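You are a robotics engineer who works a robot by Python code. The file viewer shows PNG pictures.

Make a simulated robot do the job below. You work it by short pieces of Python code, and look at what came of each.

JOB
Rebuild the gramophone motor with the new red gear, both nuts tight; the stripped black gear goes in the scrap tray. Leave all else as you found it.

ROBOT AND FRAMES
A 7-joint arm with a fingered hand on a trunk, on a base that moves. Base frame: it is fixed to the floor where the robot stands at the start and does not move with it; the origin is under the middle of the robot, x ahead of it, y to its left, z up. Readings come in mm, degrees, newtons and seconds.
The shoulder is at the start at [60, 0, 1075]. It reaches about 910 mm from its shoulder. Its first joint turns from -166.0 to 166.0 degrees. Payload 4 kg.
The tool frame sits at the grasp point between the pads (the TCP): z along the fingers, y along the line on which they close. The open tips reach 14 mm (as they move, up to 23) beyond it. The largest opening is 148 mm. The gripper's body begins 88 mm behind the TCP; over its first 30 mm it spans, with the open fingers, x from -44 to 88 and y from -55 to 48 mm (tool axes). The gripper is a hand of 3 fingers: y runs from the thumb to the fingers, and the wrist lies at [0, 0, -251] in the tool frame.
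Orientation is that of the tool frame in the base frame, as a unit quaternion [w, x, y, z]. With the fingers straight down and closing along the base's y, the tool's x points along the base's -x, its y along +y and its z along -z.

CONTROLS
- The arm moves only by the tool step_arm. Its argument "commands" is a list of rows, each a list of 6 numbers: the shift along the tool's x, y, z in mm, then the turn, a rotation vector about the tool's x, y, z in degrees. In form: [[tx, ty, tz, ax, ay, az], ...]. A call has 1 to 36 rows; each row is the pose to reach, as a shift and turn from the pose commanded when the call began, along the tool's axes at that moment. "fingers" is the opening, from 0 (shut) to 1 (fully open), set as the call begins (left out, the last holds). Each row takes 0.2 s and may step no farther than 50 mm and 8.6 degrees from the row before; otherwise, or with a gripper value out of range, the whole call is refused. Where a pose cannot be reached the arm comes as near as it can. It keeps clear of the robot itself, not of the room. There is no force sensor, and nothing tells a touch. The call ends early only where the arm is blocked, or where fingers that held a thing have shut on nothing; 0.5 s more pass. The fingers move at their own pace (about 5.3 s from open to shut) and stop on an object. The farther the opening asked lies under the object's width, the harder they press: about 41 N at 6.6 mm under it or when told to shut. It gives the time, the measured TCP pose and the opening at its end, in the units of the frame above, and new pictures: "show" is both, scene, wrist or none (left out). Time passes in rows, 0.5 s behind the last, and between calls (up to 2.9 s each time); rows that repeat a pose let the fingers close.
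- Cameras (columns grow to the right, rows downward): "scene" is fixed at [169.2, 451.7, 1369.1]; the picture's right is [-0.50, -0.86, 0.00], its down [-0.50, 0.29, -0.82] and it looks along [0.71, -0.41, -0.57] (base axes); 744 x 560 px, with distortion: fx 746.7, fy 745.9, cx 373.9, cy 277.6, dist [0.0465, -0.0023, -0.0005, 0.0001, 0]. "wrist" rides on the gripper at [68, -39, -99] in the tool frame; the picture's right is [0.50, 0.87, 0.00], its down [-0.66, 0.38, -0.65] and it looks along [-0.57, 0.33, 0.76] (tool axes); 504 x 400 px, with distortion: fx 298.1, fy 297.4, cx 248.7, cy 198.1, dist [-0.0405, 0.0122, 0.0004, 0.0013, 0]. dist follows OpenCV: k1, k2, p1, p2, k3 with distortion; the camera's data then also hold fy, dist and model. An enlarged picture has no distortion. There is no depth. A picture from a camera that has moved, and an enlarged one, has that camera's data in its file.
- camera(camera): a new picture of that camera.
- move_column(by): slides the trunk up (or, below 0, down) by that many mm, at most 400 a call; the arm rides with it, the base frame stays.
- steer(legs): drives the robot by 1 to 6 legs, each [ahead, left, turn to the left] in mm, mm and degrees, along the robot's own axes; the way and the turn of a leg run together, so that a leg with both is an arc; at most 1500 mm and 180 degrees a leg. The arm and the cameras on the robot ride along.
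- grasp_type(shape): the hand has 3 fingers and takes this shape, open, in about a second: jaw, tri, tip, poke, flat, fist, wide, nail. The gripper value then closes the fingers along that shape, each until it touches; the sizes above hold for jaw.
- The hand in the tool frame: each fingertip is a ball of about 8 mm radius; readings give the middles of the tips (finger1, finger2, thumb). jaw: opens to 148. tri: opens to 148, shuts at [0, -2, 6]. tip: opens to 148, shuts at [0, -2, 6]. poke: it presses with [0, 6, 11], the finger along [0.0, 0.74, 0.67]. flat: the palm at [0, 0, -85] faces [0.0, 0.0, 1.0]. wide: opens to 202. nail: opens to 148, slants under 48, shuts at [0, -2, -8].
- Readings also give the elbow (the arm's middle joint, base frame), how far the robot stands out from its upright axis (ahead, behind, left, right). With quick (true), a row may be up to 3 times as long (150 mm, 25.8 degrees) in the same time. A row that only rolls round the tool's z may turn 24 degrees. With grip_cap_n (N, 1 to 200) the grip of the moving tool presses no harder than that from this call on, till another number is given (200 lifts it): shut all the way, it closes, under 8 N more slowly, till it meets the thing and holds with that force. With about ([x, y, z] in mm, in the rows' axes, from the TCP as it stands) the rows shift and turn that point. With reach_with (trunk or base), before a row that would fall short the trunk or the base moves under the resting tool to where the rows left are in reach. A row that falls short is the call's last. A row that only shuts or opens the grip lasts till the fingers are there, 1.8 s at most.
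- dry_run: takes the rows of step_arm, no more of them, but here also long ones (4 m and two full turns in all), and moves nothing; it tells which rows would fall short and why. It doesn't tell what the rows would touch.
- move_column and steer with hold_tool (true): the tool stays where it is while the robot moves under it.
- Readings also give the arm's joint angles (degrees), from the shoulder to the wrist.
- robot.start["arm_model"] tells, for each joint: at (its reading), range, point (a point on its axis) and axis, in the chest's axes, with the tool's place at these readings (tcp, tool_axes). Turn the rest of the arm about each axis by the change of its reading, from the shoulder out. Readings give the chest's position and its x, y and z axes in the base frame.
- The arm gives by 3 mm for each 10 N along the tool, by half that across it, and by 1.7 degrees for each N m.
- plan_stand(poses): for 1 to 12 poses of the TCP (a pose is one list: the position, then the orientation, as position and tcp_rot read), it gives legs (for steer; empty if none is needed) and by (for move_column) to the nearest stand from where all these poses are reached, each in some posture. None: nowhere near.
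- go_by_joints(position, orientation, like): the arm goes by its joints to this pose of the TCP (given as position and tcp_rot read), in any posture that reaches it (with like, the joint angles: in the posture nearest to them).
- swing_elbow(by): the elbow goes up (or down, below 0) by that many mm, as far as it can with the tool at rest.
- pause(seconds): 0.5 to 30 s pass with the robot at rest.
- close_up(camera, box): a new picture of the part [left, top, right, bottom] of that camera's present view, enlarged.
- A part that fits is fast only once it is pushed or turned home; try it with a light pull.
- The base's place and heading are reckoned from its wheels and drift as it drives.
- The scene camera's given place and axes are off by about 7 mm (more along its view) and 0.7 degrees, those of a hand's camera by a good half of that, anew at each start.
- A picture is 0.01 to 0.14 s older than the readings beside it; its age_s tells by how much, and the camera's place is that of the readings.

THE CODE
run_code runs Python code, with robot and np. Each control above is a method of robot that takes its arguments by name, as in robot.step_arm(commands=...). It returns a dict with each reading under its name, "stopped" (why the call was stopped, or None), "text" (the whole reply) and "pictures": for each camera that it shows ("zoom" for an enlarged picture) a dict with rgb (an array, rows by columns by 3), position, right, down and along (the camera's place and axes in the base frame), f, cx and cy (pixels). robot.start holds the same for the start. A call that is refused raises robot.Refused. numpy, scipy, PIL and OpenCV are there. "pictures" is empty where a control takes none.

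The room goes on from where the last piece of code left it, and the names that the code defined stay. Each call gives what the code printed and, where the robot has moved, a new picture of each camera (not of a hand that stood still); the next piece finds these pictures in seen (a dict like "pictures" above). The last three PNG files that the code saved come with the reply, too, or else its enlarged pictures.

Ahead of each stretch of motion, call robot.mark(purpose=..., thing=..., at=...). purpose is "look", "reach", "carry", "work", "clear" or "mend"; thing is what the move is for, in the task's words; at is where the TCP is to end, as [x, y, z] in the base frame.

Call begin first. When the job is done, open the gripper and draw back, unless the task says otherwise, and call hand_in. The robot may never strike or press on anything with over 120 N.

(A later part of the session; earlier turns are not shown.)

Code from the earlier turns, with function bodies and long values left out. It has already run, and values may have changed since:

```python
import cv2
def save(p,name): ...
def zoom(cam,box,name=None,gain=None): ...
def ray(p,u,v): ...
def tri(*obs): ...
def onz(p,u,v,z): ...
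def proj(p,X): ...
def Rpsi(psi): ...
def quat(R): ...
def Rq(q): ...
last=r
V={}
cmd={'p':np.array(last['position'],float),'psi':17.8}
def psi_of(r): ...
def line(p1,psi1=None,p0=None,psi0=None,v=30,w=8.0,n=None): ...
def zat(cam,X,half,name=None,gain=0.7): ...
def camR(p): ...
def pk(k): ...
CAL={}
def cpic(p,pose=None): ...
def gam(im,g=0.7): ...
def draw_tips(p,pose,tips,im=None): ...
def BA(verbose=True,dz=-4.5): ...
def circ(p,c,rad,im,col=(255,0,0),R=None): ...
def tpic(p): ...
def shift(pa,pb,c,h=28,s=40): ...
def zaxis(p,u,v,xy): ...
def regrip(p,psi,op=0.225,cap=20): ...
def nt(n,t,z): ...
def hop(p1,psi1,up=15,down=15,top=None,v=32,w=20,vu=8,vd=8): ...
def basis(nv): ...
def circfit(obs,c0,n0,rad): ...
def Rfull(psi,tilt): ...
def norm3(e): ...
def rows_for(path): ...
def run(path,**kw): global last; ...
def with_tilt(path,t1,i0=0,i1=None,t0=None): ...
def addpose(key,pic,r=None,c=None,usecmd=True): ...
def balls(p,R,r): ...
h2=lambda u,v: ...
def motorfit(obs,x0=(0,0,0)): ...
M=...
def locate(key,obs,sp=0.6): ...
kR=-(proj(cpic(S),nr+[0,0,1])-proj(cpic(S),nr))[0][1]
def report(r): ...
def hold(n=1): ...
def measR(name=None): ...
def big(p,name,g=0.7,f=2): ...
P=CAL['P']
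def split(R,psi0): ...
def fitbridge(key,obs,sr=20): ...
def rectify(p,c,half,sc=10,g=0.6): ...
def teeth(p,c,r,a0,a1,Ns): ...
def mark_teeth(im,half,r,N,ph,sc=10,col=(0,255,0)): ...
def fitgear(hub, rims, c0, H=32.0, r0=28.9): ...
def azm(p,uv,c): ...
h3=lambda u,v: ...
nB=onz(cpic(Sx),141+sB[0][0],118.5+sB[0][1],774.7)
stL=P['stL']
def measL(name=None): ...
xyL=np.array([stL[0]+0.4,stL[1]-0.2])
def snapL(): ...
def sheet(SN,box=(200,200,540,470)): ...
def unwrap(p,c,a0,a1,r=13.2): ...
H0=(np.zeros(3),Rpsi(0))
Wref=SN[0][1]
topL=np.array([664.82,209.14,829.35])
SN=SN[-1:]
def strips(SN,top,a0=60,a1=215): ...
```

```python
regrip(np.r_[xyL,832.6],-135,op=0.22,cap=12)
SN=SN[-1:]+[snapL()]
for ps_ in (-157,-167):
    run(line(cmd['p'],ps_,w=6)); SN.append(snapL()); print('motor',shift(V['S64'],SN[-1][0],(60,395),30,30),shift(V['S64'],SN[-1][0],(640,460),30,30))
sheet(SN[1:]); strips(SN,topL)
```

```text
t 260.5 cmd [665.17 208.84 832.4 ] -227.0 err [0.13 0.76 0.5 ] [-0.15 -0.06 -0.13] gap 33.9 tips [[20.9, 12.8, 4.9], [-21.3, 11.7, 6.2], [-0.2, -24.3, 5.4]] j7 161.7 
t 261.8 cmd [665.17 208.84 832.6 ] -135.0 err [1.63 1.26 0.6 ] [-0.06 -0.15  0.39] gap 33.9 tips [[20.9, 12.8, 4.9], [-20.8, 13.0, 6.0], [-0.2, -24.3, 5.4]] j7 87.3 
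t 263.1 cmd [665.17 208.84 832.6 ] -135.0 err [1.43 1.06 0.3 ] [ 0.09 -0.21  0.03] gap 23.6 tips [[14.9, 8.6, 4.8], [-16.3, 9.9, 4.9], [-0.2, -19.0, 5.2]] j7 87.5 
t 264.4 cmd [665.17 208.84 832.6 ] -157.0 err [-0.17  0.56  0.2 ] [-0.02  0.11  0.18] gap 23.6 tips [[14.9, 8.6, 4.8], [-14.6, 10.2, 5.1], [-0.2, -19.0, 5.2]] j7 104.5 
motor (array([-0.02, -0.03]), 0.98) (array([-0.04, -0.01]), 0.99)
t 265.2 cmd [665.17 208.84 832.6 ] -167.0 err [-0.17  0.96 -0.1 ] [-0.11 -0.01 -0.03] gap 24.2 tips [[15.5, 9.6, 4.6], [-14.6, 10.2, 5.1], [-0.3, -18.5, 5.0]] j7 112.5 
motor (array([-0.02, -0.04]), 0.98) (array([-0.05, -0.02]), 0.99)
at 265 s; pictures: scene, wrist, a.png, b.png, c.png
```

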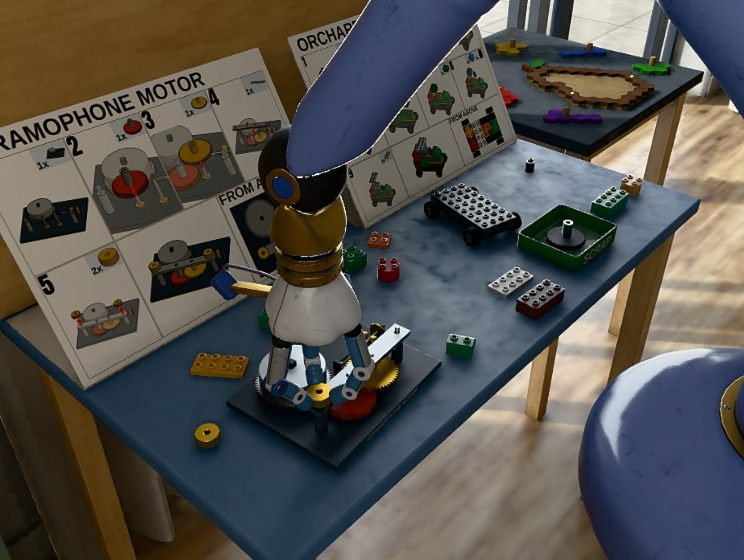

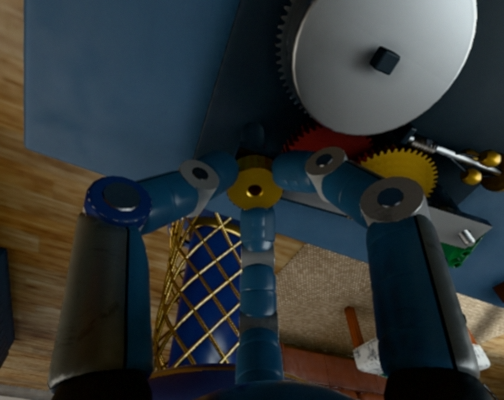

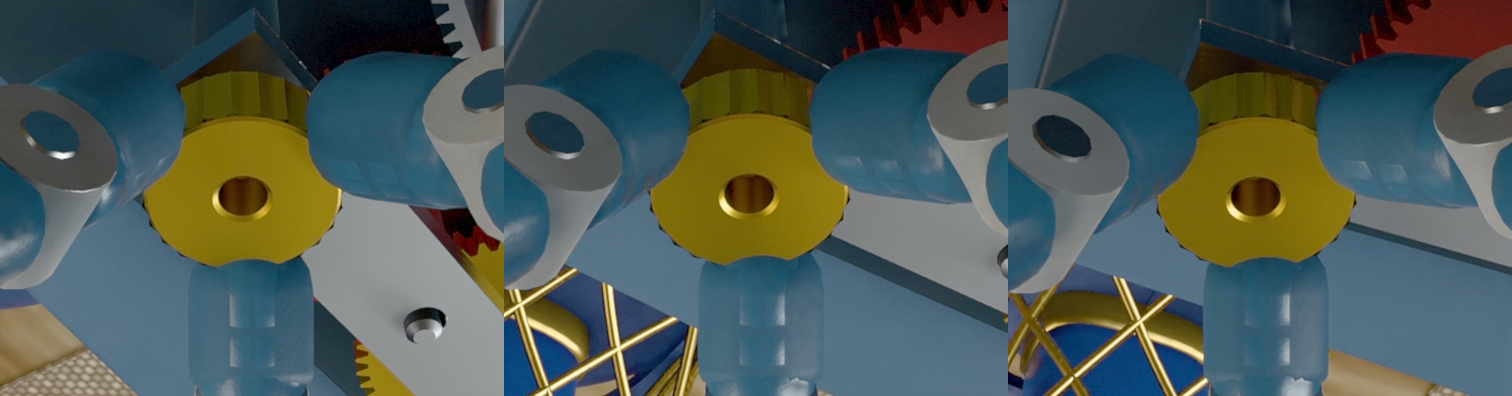

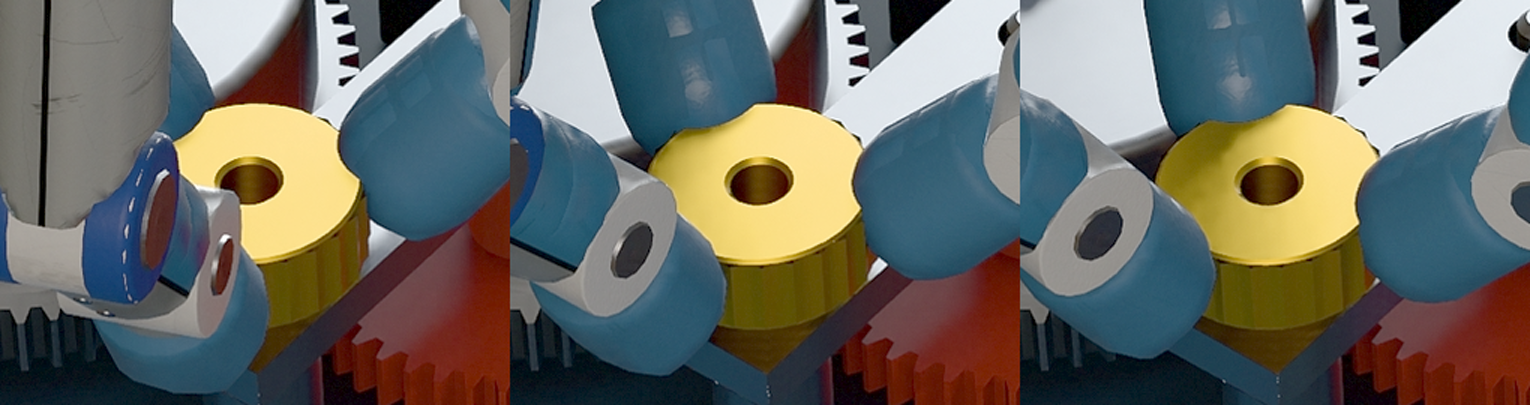

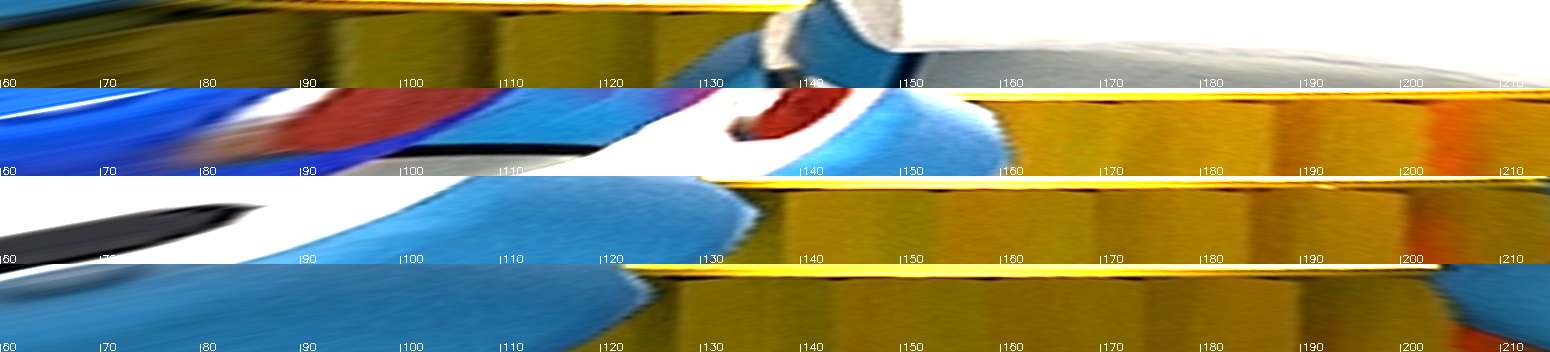

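```python
SN=SN[-1:]
for ps_ in (-178,-189):
    run(line(cmd['p'],ps_,w=6)); SN.append(snapL()); m=shift(V['S64'],SN[-1][0],(60,395),30,30); print('motor',m,shift(V['S64'],SN[-1][0],(640,460),30,30))
    if np.abs(m[0]).max()>3: break
sheet(SN); strips(SN,topL); measL()
```

```text
t 266.0 cmd [665.17 208.84 832.6 ] -178.0 err [-0.57  1.06 -0.3 ] [-0.23 -0.12  0.18] gap 24.2 tips [[15.1, 8.2, 5.3], [-14.7, 10.9, 5.5], [-0.3, -18.5, 5.0]] j7 121.2 
motor (array([-0.01, -0.04]), 0.98) (array([-0.05, -0.03]), 0.99)
t 266.8 cmd [665.17 208.84 832.6 ] -189.0 err [0.73 0.36 1.1 ] [ 0.22 -0.13  0.28] gap 24.2 tips [[16.0, 7.7, 5.1], [-14.7, 10.9, 5.5], [-0.3, -18.5, 5.0]] j7 129.3 
motor (array([-0.01, -0.04]), 0.98) (array([-0.04, -0.03]), 0.99)
  nut (array([ 4.37, 49.7 ]), 0.88) top [664.81 209.13 829.15] above seat -0.30 motor (array([0.41, 0.31]), 0.98)
at 267 s; pictures: scene, wrist, a.png, b.png, c.png
```

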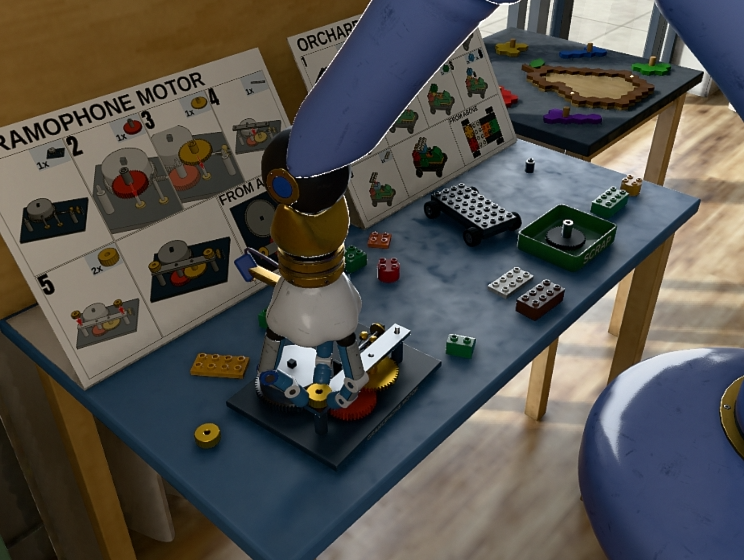

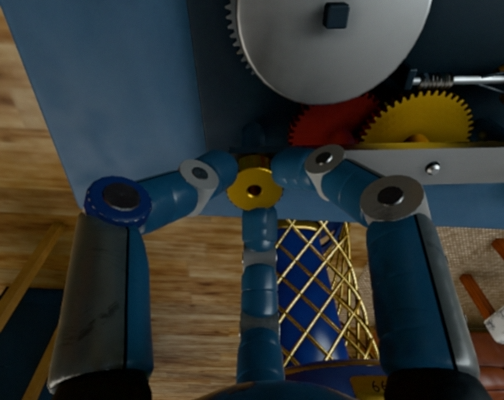

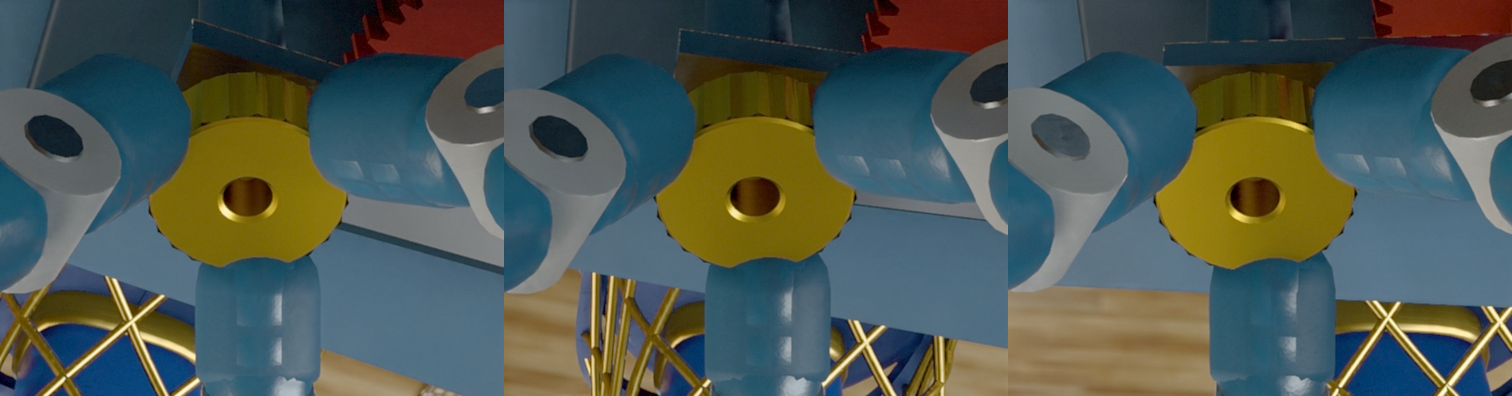

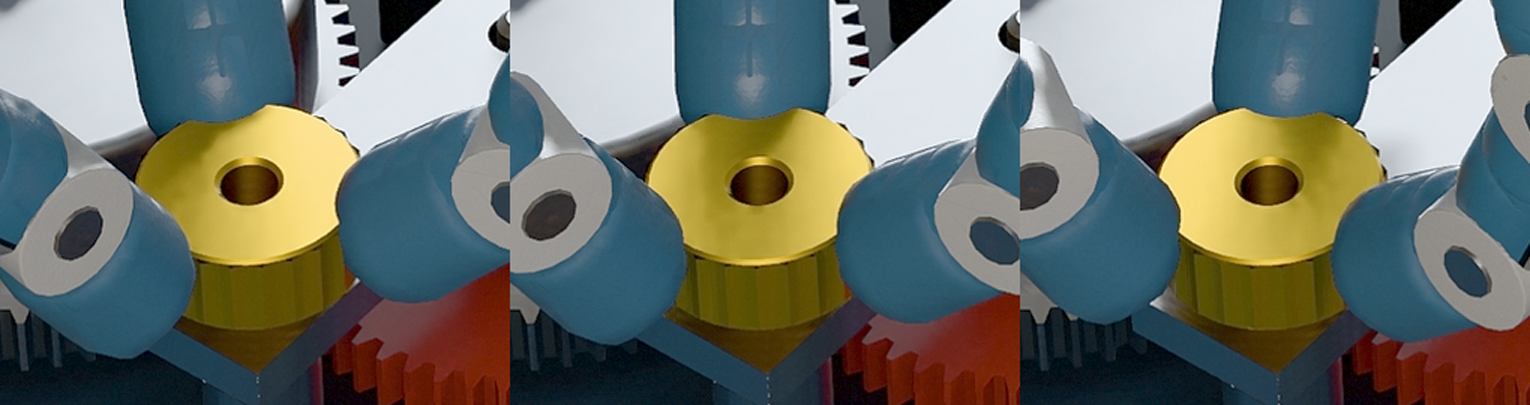

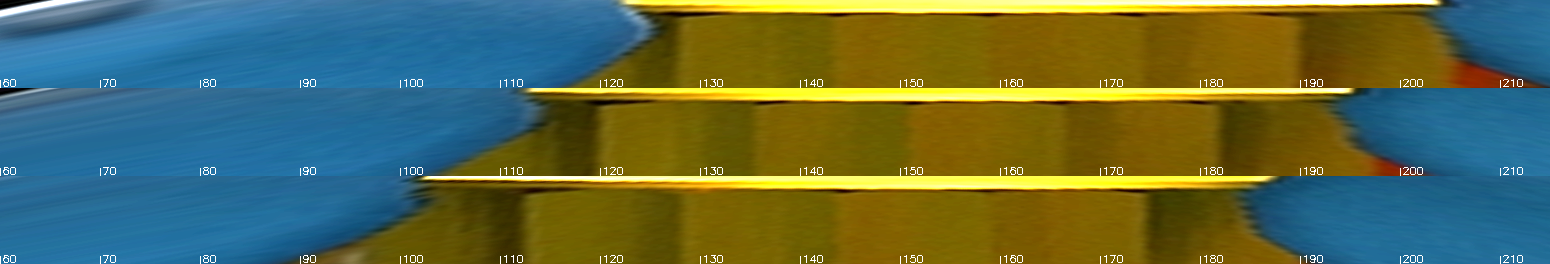

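```python
SN=SN[-1:]
for ps_ in (-200,-211):
    run(line(cmd['p'],ps_,w=6)); SN.append(snapL()); m=shift(V['S64'],SN[-1][0],(60,395),30,30); print('motor',m,shift(V['S64'],SN[-1][0],(640,460),30,30))
    if np.abs(m[0]).max()>3: break
sheet(SN); strips(SN,topL); measL()
```

```text
t 267.7 cmd [665.17 208.84 832.6 ] -200.0 err [ 0.93 -0.94  0.  ] [ 0.19 -0.27  0.3 ] gap 23.4 tips [[11.7, 10.7, 5.6], [-13.6, 10.6, 5.4], [-0.3, -19.1, 4.9]] j7 137.9 
motor (array([-0.01, -0.05]), 0.98) (array([-0.04, -0.04]), 0.99)
t 268.6 cmd [665.17 208.84 832.6 ] -211.0 err [-0.07 -1.54  0.4 ] [-0.14 -0.08  0.15] gap 23.9 tips [[12.9, 9.3, 5.2], [-13.6, 10.6, 5.4], [-0.3, -19.1, 4.9]] j7 146.7 
motor (array([-0.04, -0.07]), 0.98) (array([-0.05, -0.01]), 0.99)
  nut (array([ 4.13, 49.65]), 0.99) top [664.83 209.17 829.16] above seat -0.29 motor (array([1.26, 0.57]), 0.95)
at 269 s; pictures: scene, wrist, a.png, b.png, c.png
```

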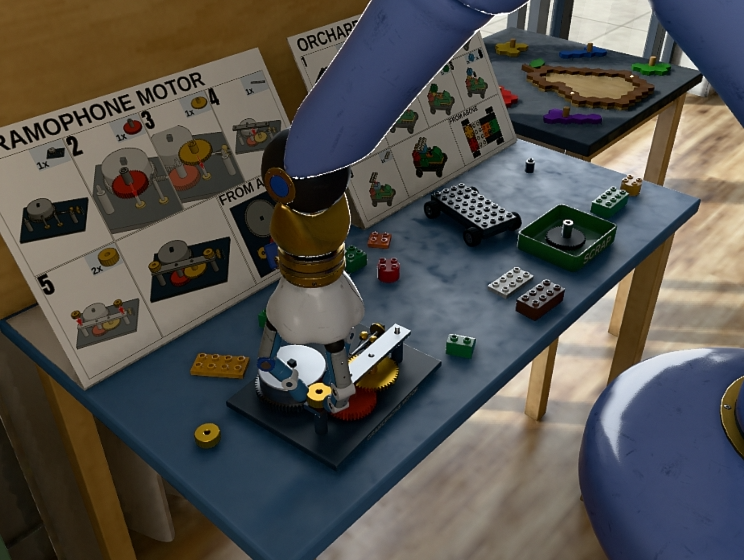

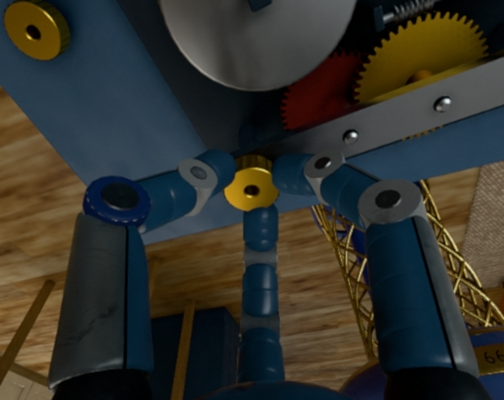

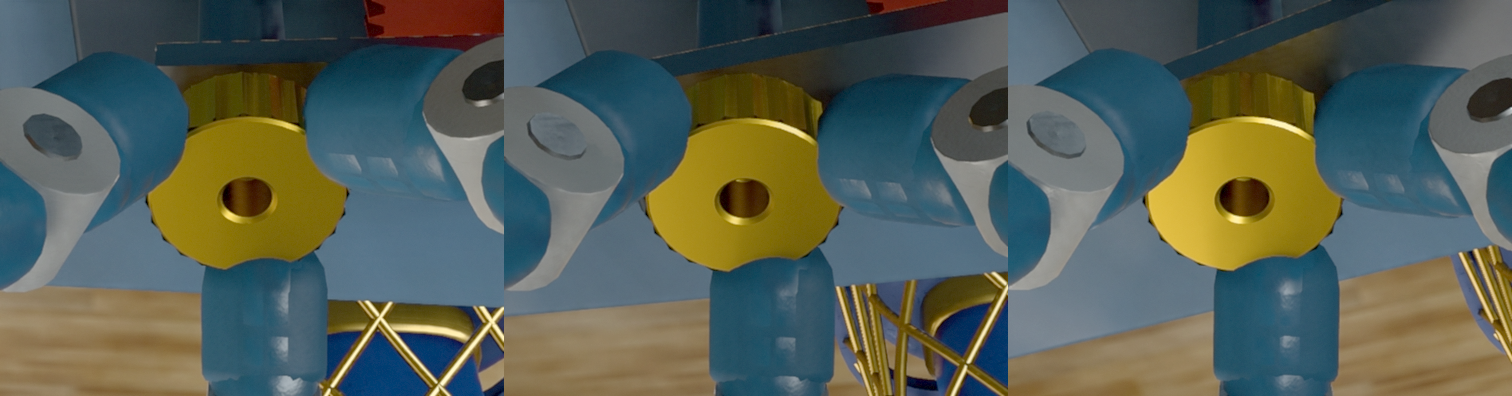

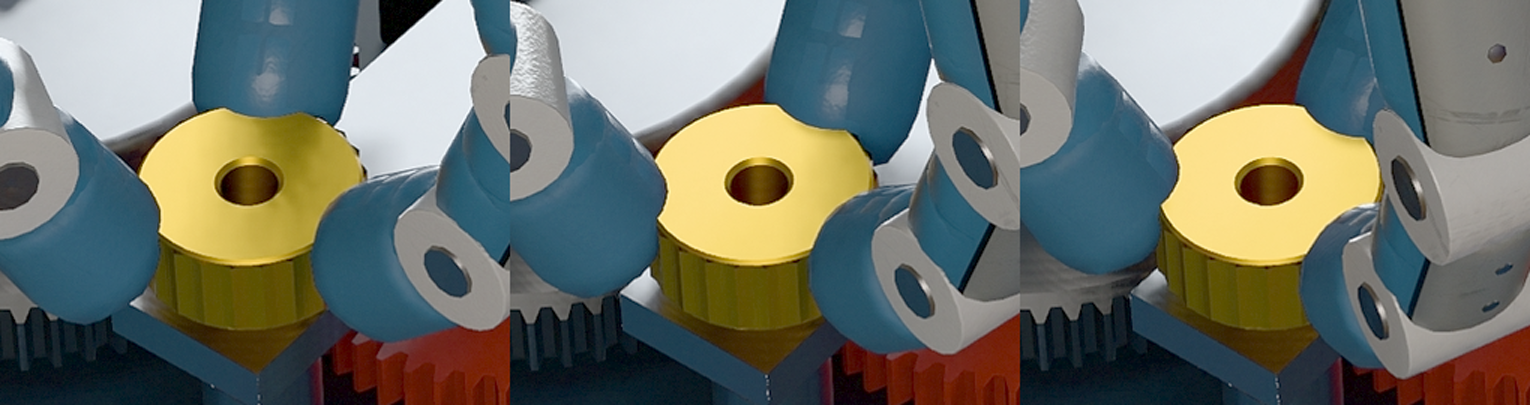

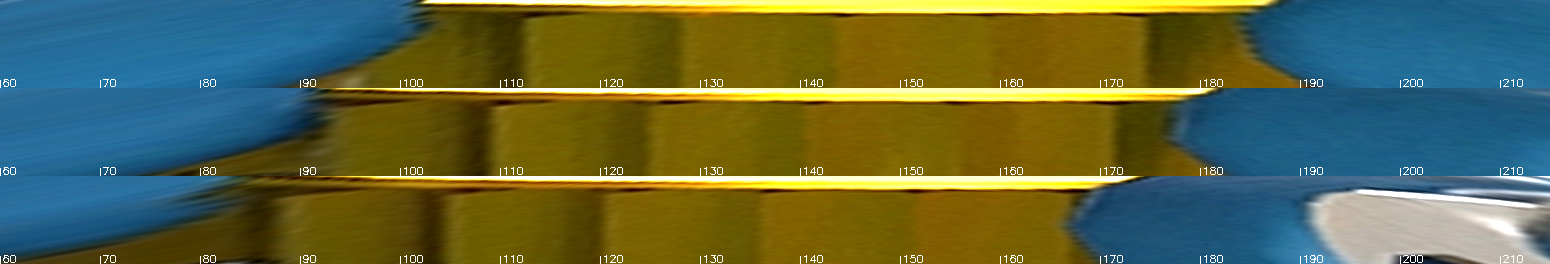

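```python
def wshift(pa,ca,pb,cb,half=5.5,sr=1.5,sc=20):
    A=cv2.cvtColor(rectify(cpic(pa),ca,half,sc,1),cv2.COLOR_RGB2GRAY).astype(np.float32); B=cv2.cvtColor(rectify(cpic(pb),cb,half+sr,sc,1),cv2.COLOR_RGB2GRAY).astype(np.float32)
    Mx=cv2.matchTemplate(B,A,cv2.TM_CCOEFF_NORMED); j,i=np.unravel_index(Mx.argmax(),Mx.shape)
    return np.array(cb)+[-(j-sr*sc)/sc,-(i-sr*sc)/sc,0],round(float(Mx.max()),2)
st0=onz(cpic(V['S12']),540,127,822.4); n0=onz(cpic(V['S4']),359.5,276.5,829.4)
def over(n,st): o=CAL['sp']; d=n-o; t=((st[:2]-o[:2])@d[:2])/(d[:2]@d[:2]); return (o+t*d)[2]-st[2]
print('orig',over(n0,st0))
for ka in('S13','S16'):
  for kb in('S28','S31','S61'):
    st1,q1=wshift(V[ka],st0,V[kb],np.r_[stL[:2],822.4],4); n1,q2=wshift(V['S4'],n0,SN[-1][0],np.r_[stL[:2],829.4]); print(ka,kb,st1,q1,n1,q2,'now',over(n1,st1))
```

```text
orig 7.078723351459985
S13 S28 [664.57 209.34 822.4 ] 0.99 [664.37 209.29 829.4 ] 1.0 now 6.845669942675613
S13 S31 [664.62 209.34 822.4 ] 0.96 [664.37 209.29 829.4 ] 1.0 now 6.802134016743707
S13 S61 [664.57 209.34 822.4 ] 0.98 [664.37 209.29 829.4 ] 1.0 now 6.845669942675613
S16 S28 [664.57 209.34 822.4 ] 0.99 [664.37 209.29 829.4 ] 1.0 now 6.845669942675613
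S16 S31 [664.62 209.34 822.4 ] 0.96 [664.37 209.29 829.4 ] 1.0 now 6.802134016743707
S16 S61 [664.57 209.34 822.4 ] 0.98 [664.37 209.29 829.4 ] 1.0 now 6.845669942675613
at 269 s; pictures: none, as the robot has not moved
```

```python
SN=SN[-1:]
regrip(np.r_[xyL,832.6],-160,op=0.22,cap=20)
SN.append(snapL())
for ps_ in (-178,-190):
    run(line(cmd['p'],ps_,w=6)); SN.append(snapL()); m=shift(V['S64'],SN[-1][0],(60,395),30,30); print('motor',m,shift(V['S64'],SN[-1][0],(640,460),30,30))
    T=np.array(last['fingertips']); 
    if np.abs(m[0]).max()>3 or np.linalg.norm(T[:,:2],axis=1).min()<14: break
sheet(SN[1:]); strips(SN,topL); measL()
```

```text
t 270.0 cmd [665.17 208.84 832.6 ] -211.0 err [ 0.03  0.36 -1.1 ] [-0.03 -0.11 -0.1 ] gap 32.8 tips [[20.5, 11.1, 6.5], [-19.4, 12.7, 5.5], [-0.8, -23.3, 5.8]] j7 146.9 
t 271.1 cmd [665.17 208.84 832.6 ] -160.0 err [-0.17  0.16 -0.9 ] [ 0.04 -0.23  0.04] gap 32.3 tips [[20.5, 11.1, 6.5], [-21.5, 13.2, 6.6], [-0.8, -23.3, 5.8]] j7 107.4 
t 272.4 cmd [665.17 208.84 832.6 ] -160.0 err [ 0.63  1.06 -0.8 ] [-0.09 -0.13  0.04] gap 22.2 tips [[15.5, 7.8, 4.6], [-15.9, 9.4, 6.0], [0.3, -18.0, 4.9]] j7 107.3 
t 273.5 cmd [665.17 208.84 832.6 ] -178.0 err [ 1.03  0.76 -0.9 ] [-0.11 -0.12  0.18] gap 22.3 tips [[15.7, 4.3, 5.5], [-12.5, 12.2, 6.4], [0.3, -18.0, 4.9]] j7 121.2 
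motor (array([-0.04, -0.05]), 0.98) (array([-0.06, -0.01]), 0.99)
t 274.9 cmd [665.17 208.84 832.6 ] -190.0 err [ 0.63 -0.34  0.3 ] [ 0.22 -0.13  0.6 ] gap 22.4 tips [[15.3, 7.5, 4.5], [-16.4, 9.2, 6.3], [0.3, -18.0, 4.9]] j7 130.2 
motor (array([-0.04, -0.07]), 0.97) (array([-0.07, -0.01]), 0.99)
  nut (array([ 4.32, 49.78]), 0.9) top [664.82 209.14 829.13] above seat -0.32 motor (array([2.14, 0.97]), 0.91)
at 275 s; pictures: scene, wrist, a.png, b.png, c.png
```

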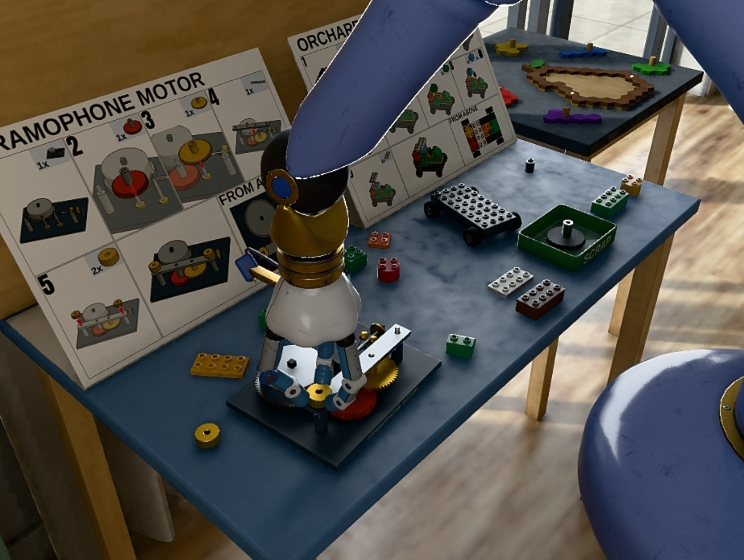

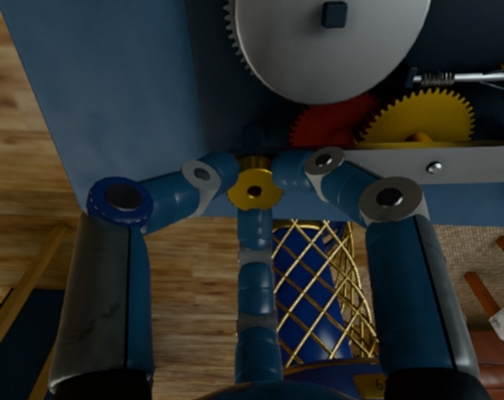

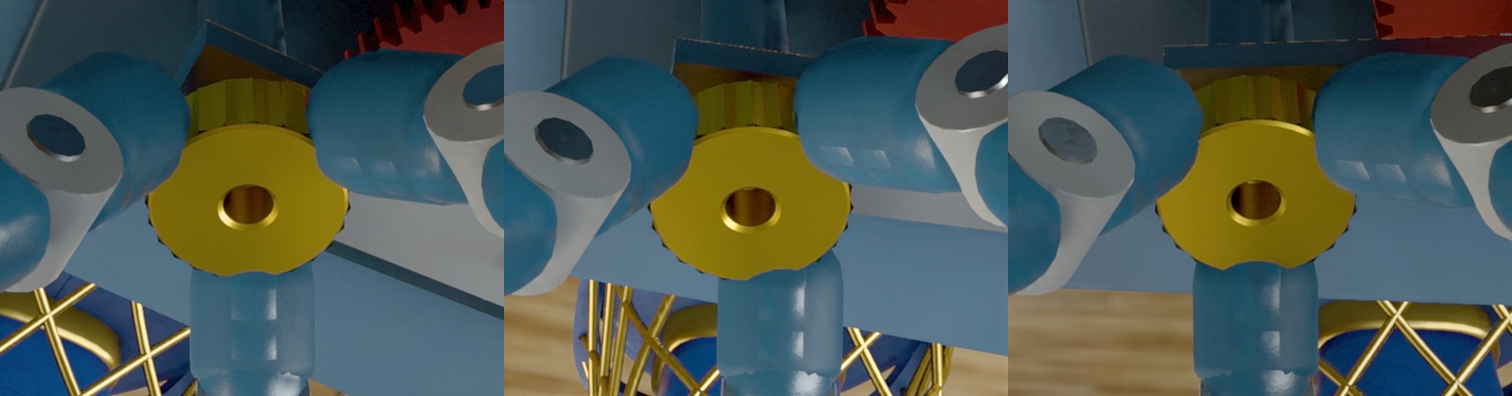

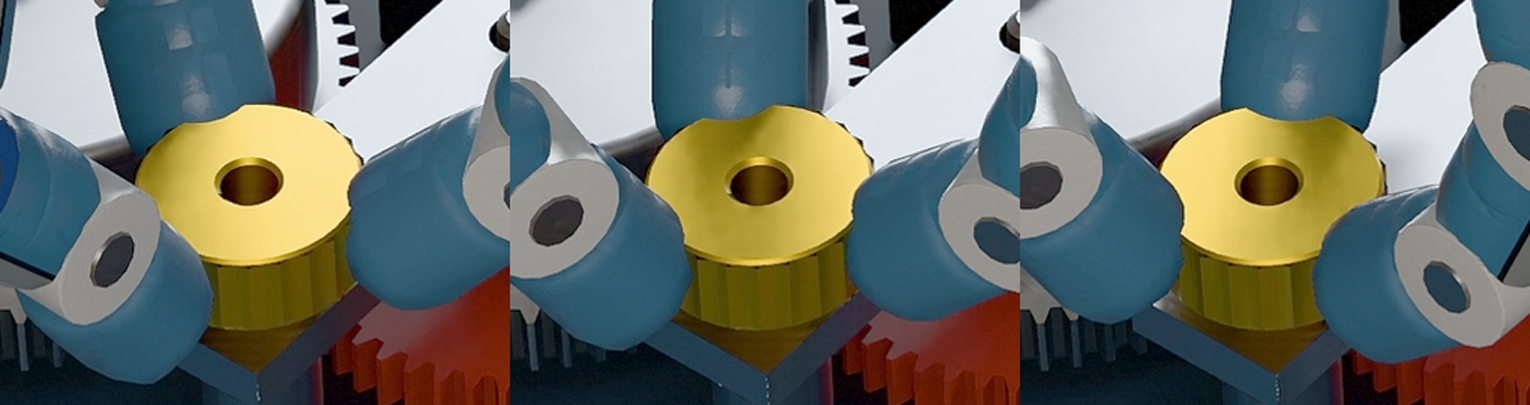

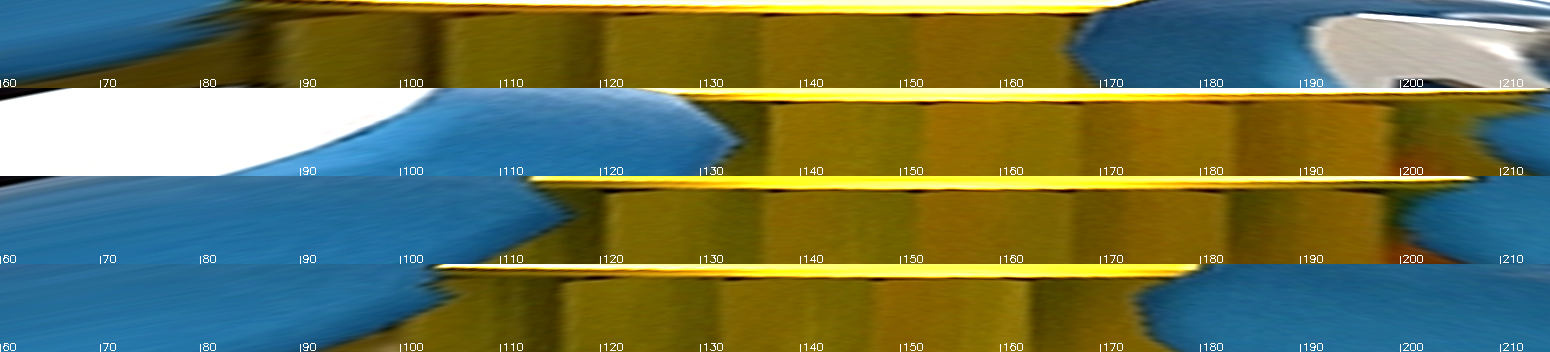

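```python
robot.mark(purpose='clear',thing='left nut',at=list(cmd['p']+[0,0,25]))
run(hold(1),fingers=0.24)
SNL=snapL()
gBn=np.r_[nB[:2],777.3]
robot.mark(purpose='reach',thing='right nut',at=list(gBn))
def spin(path,psi1,i0,i1):
    p0=cmd['psi']; i1=len(path)+i1 if i1<=0 else i1
    return [(e[0],p0+(psi1-p0)*np.clip((k+1-i0)/(i1-i0),0,1)) for k,e in enumerate(path)]
path=hop(gBn+[0,0,0.5],cmd['psi']+120,up=20,down=50,top=880,w=8,vu=10,vd=10); path=spin(path,-30,1,-1); print(len(path))
run(path)
V['70a']=zoom('wrist',[176,126,336,253],'a.png',0.6); addpose('70',V['70a'],usecmd=False)
print(proj(cpic(V['70a'],'70'),[nB]))
V['S70']=zoom('scene',[340,290,464,383],'b.png',0.7)
```

```text
t 276.8 cmd [665.17 208.84 832.6 ] -190.0 err [ 0.13  0.46 -0.2 ] [ 0.32 -0.26  0.13] gap 36.2 tips [[22.5, 12.7, 6.2], [-22.6, 13.0, 6.2], [0.1, -26.3, 6.0]] j7 130.5 
22
t 281.6 cmd [723.46 315.65 777.8 ] -30.0 err [ 1.84  0.75 -2.8 ] [ 0.08 -0.14  0.09] gap 36.2 tips [[22.5, 12.7, 6.2], [-22.6, 13.0, 6.2], [0.1, -26.3, 6.0]] j7 0.8 
70 [[724.2, 315.6, 775.4], [725.3, 316.4, 775.0]]
[[249.74 204.46]]
at 282 s; pictures: scene, wrist, a.png, b.png
```

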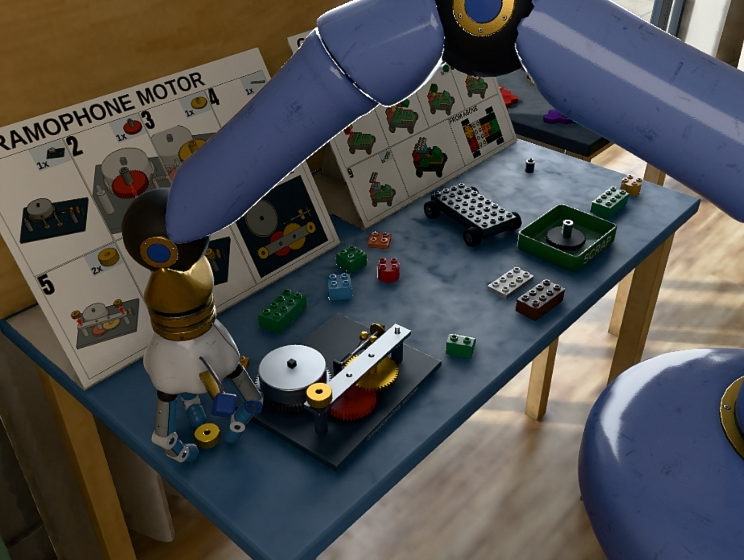

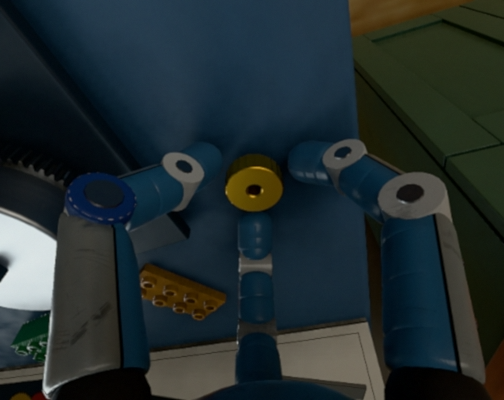

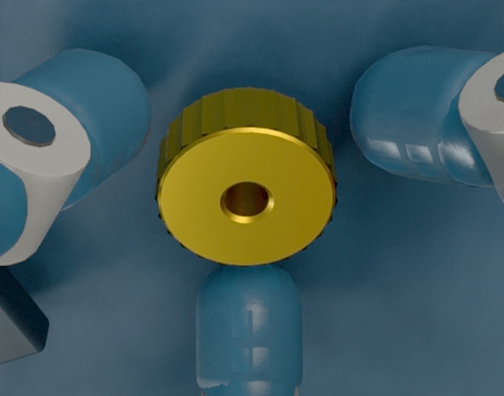

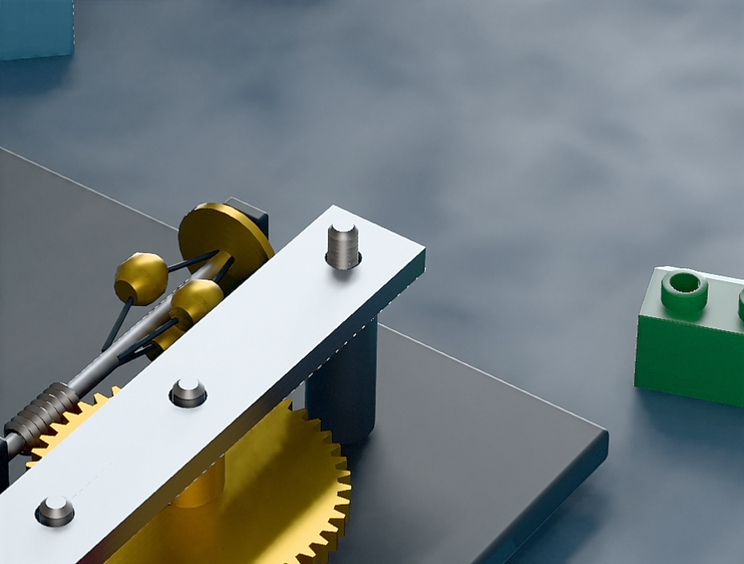

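```python
p,R=locate('70',[(nB,V['70a'],247,202.5)])
a=cmd['p']+(nB+[0,0,2.4]-p)
run(line(a,n=1)+[(a,cmd['psi'])]*2,fingers=0,grip_cap_n=6)
V['71a']=zoom('wrist',[176,126,336,253])
assert 18<last['finger_gap']<26
stR=P['stR']; robot.mark(purpose='carry',thing='right nut',at=[stR[0],stR[1],836])
path=hop([stR[0]+0.3,stR[1]+0.3,844.5],cmd['psi']+125,up=64,down=6,top=885,vu=8,vd=6,v=30,w=8); path=spin(path,141,3,-1); print(len(path))
run(path)
V['72a']=zoom('wrist',[206,150,306,229]); big(V['72a'],'a.png',0.6); addpose('72',V['72a'],usecmd=False); V['S72']=zoom('scene',[340,290,464,383]); big(V['S72'],'b.png',0.7); V['72b']=zoom('wrist',[0,20,330,282],'c.png',0.6)
```

```text
locate 70 [724.97 316.38 775.37] corr [ 0.2   0.38  0.18  0.    0.   -0.  ] res [0.2 0.1] off [ 1.51  0.73 -2.43]
t 282.7 cmd [721.96 314.93 779.53] -30.0 err [ 0.24  0.47 -1.93] [ 0.08 -0.14 -0.02] gap 21.3 tips [[15.7, 10.5, 5.9], [-16.8, 10.2, 6.5], [0.3, -17.5, 6.1]] j7 1.2 
25
t 288.2 cmd [719.19  80.58 844.5 ] 141.0 err [-0.09 -0.28  0.7 ] [-0.   -0.   -0.15] gap 23.0 tips [[15.8, 8.6, 5.6], [-16.8, 10.2, 6.5], [0.4, -18.0, 5.3]] j7 -161.7 
72 [[718.8, 80.1, 843.0], [719.1, 80.3, 845.2]]
at 288 s; pictures: scene, wrist, a.png, b.png, c.png
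```

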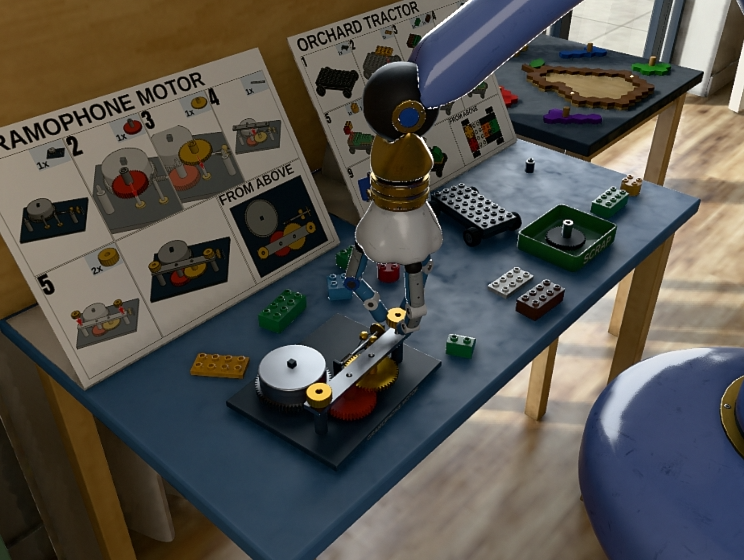

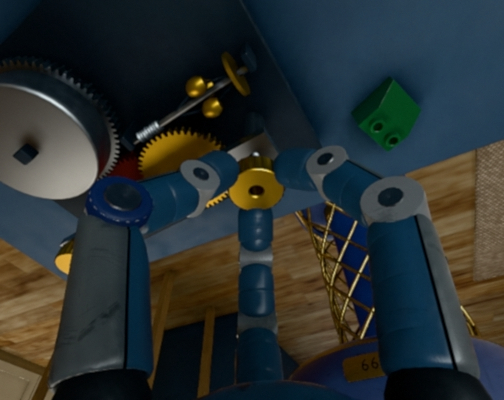

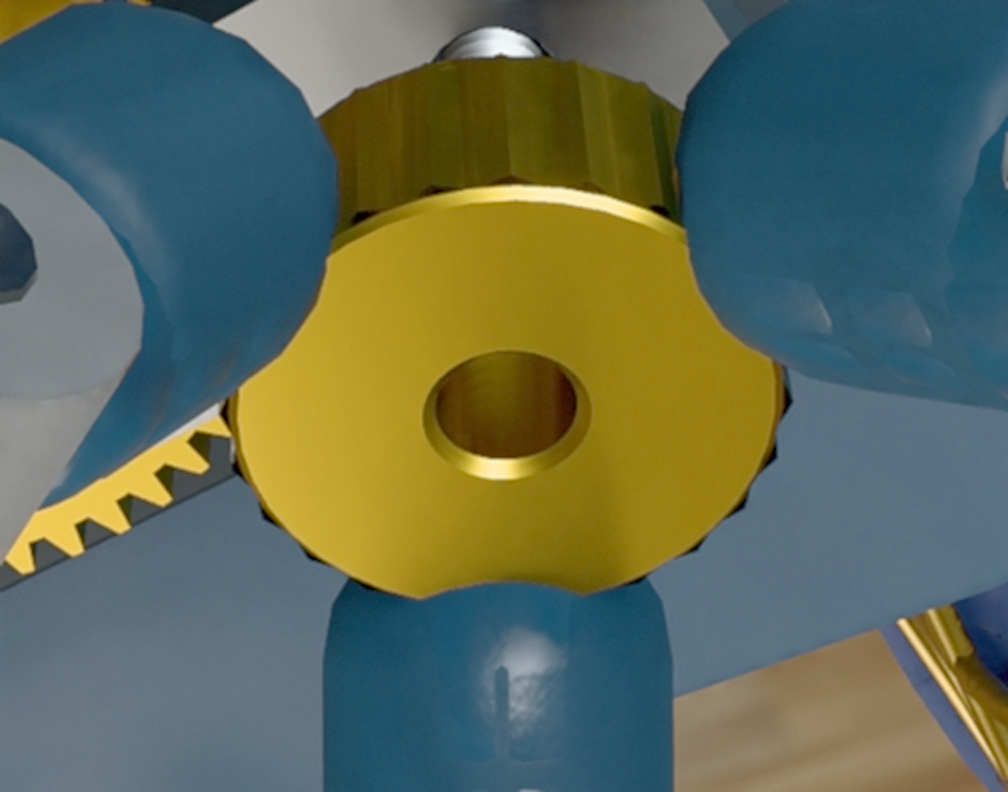

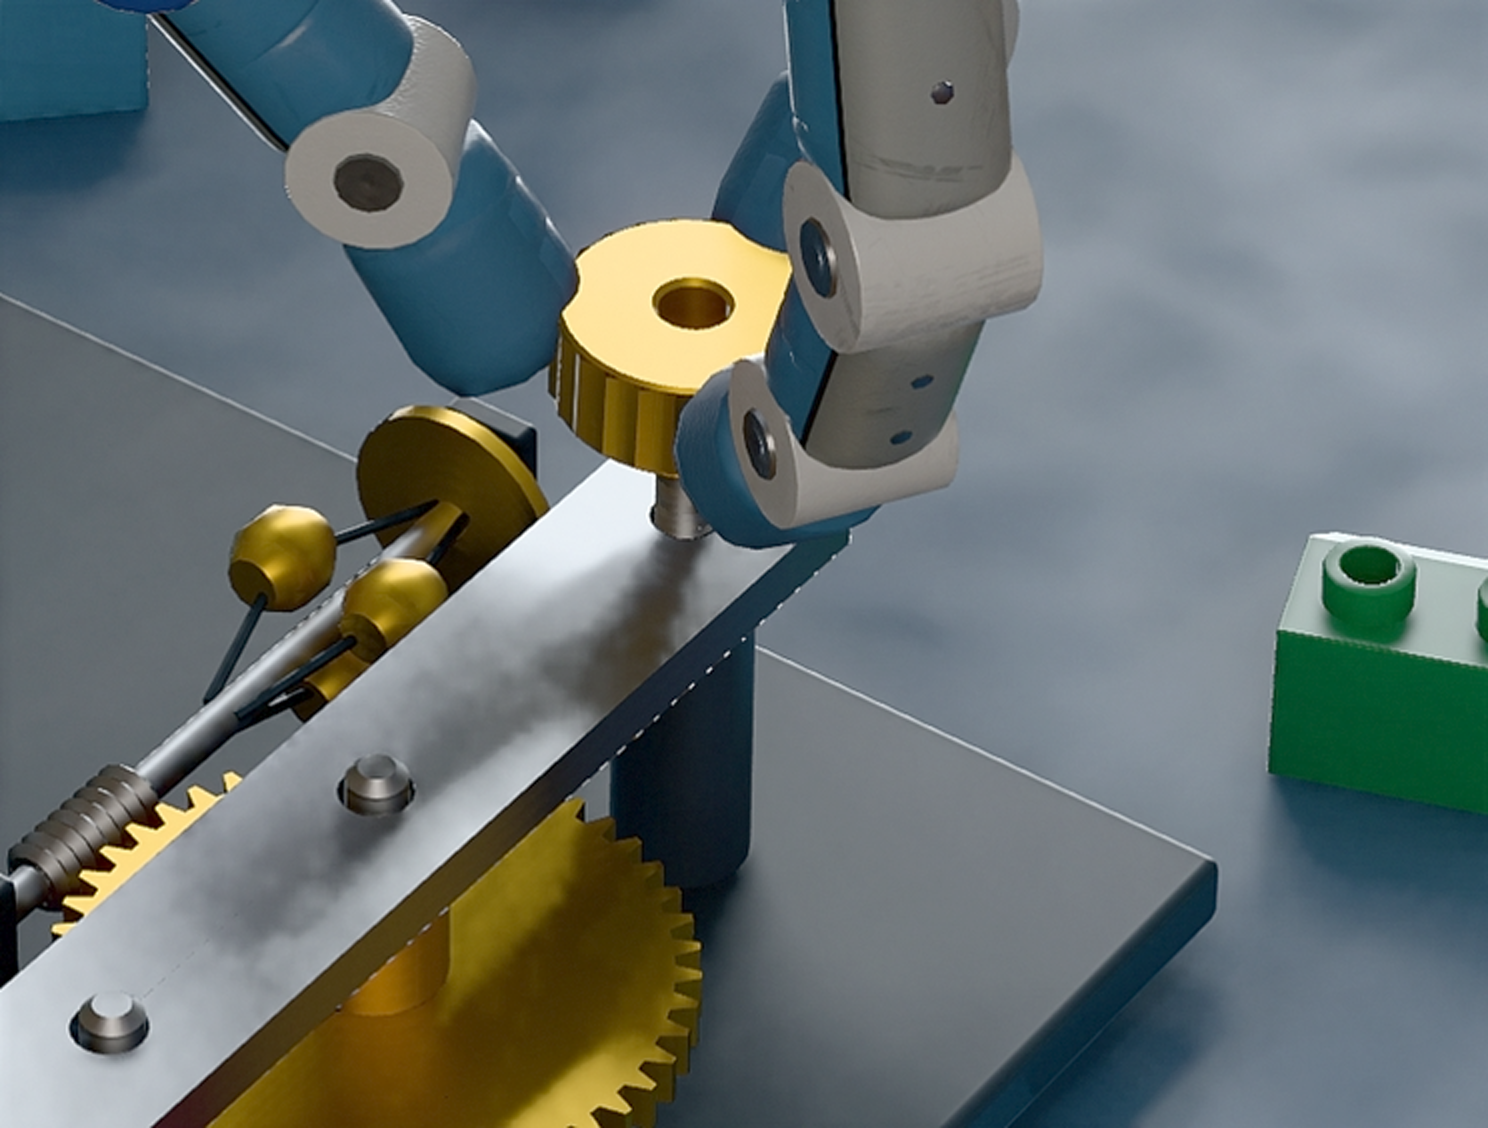

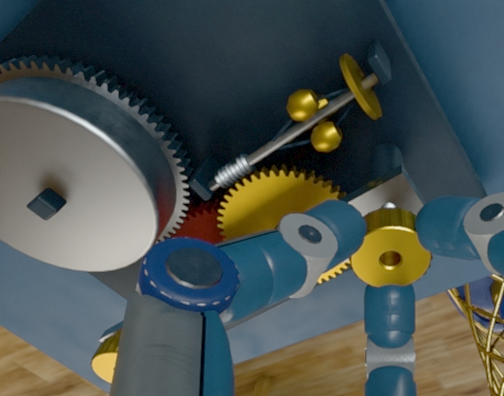

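```python
o=cpic(V['72a'],'72')['position']; u=(o-stR)*[1,1,0]; u/=np.linalg.norm(u)
ps=locate('72',[(np.r_[stR[:2],814.4]+3.6*u,V['72a'],*h2(493,27)),(M['barrel'],V['72b'],40,209)])
w=cpic(V['72a'],ps); s=cpic(V['S72']); c,e=tri((w,*h2(507,415)),(s,*h2(693,303))); print(c,e,c-stR,ps[1].inv().apply(c-ps[0]))
d=np.r_[stR[:2]-c[:2],0]; assert np.linalg.norm(d)<2
a=cmd['p']+d*1.2+[0,0,-2]; b=a.copy(); b[2]=cmd['p'][2]+(833.2-c[2])
run(line(a,n=1)+line(b,p0=a,n=3))
def measR(name=None):
    S=zoom('scene',[340,290,464,383],name,0.7); a=shift(V['S23'],S,(342,196),20); m=shift(V['S23'],S,(600,435),30)
    rise=0.3-a[0][1]/kR; print('  nut',a,'rise %.2f'%rise,'motor',m); return rise,a,m
h,a_,m=measR('c.png')
if h<4.4 and abs(a_[0][0])<4:
    robot.mark(purpose='work',thing='right nut',at=[stR[0],stR[1],832.3])
    xyR=np.array([stR[0]+0.4,stR[1]+0.5]); p1=cmd['p']-[0,0,0.6]
    run(line(p1,133,n=1)+line(np.r_[xyR,p1[2]-1.2],-215,p0=p1,psi0=133,w=18))
    h,a_,m=measR('a.png'); Wn=zoom('wrist',[206,150,306,229],'b.png',0.6)
```

```text
locate 72 [718.66  80.58 843.97] corr [-0.3   0.4  -0.12 -0.01  0.01  0.01] res [-0.2  0.1  0.4 -0. ] off [-0.53  0.   -0.53]
[718.12  80.38 841.17] [0.07, 0.07] [-0.77  0.1  18.78] [-0.29  0.49  2.81]
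t 289.2 cmd [720.11  80.46 836.53] 141.0 err [ 0.49 -0.16  0.47] [-0.   -0.   -0.15] gap 23.0 tips [[15.8, 8.6, 5.6], [-15.9, 10.4, 6.3], [0.4, -18.0, 5.3]] j7 -161.2 
  nut (array([ -0.01, -15.44]), 0.91) rise 4.08 motor (array([-0.02, -0.01]), 1.0)
t 293.7 cmd [719.29  80.78 834.73] -215.0 err [ 1.91 -0.38  0.37] [-0.07 -0.22 -0.17] gap 21.7 tips [[15.8, 8.6, 5.6], [-15.9, 10.4, 6.3], [0.4, -18.0, 5.3]] j7 129.8 
  nut (array([ -0.07, -11.38]), 0.91) rise 3.09 motor (array([-0.02, -0.01]), 1.0)
at 294 s; pictures: scene, wrist, c.png, a.png, b.png
```

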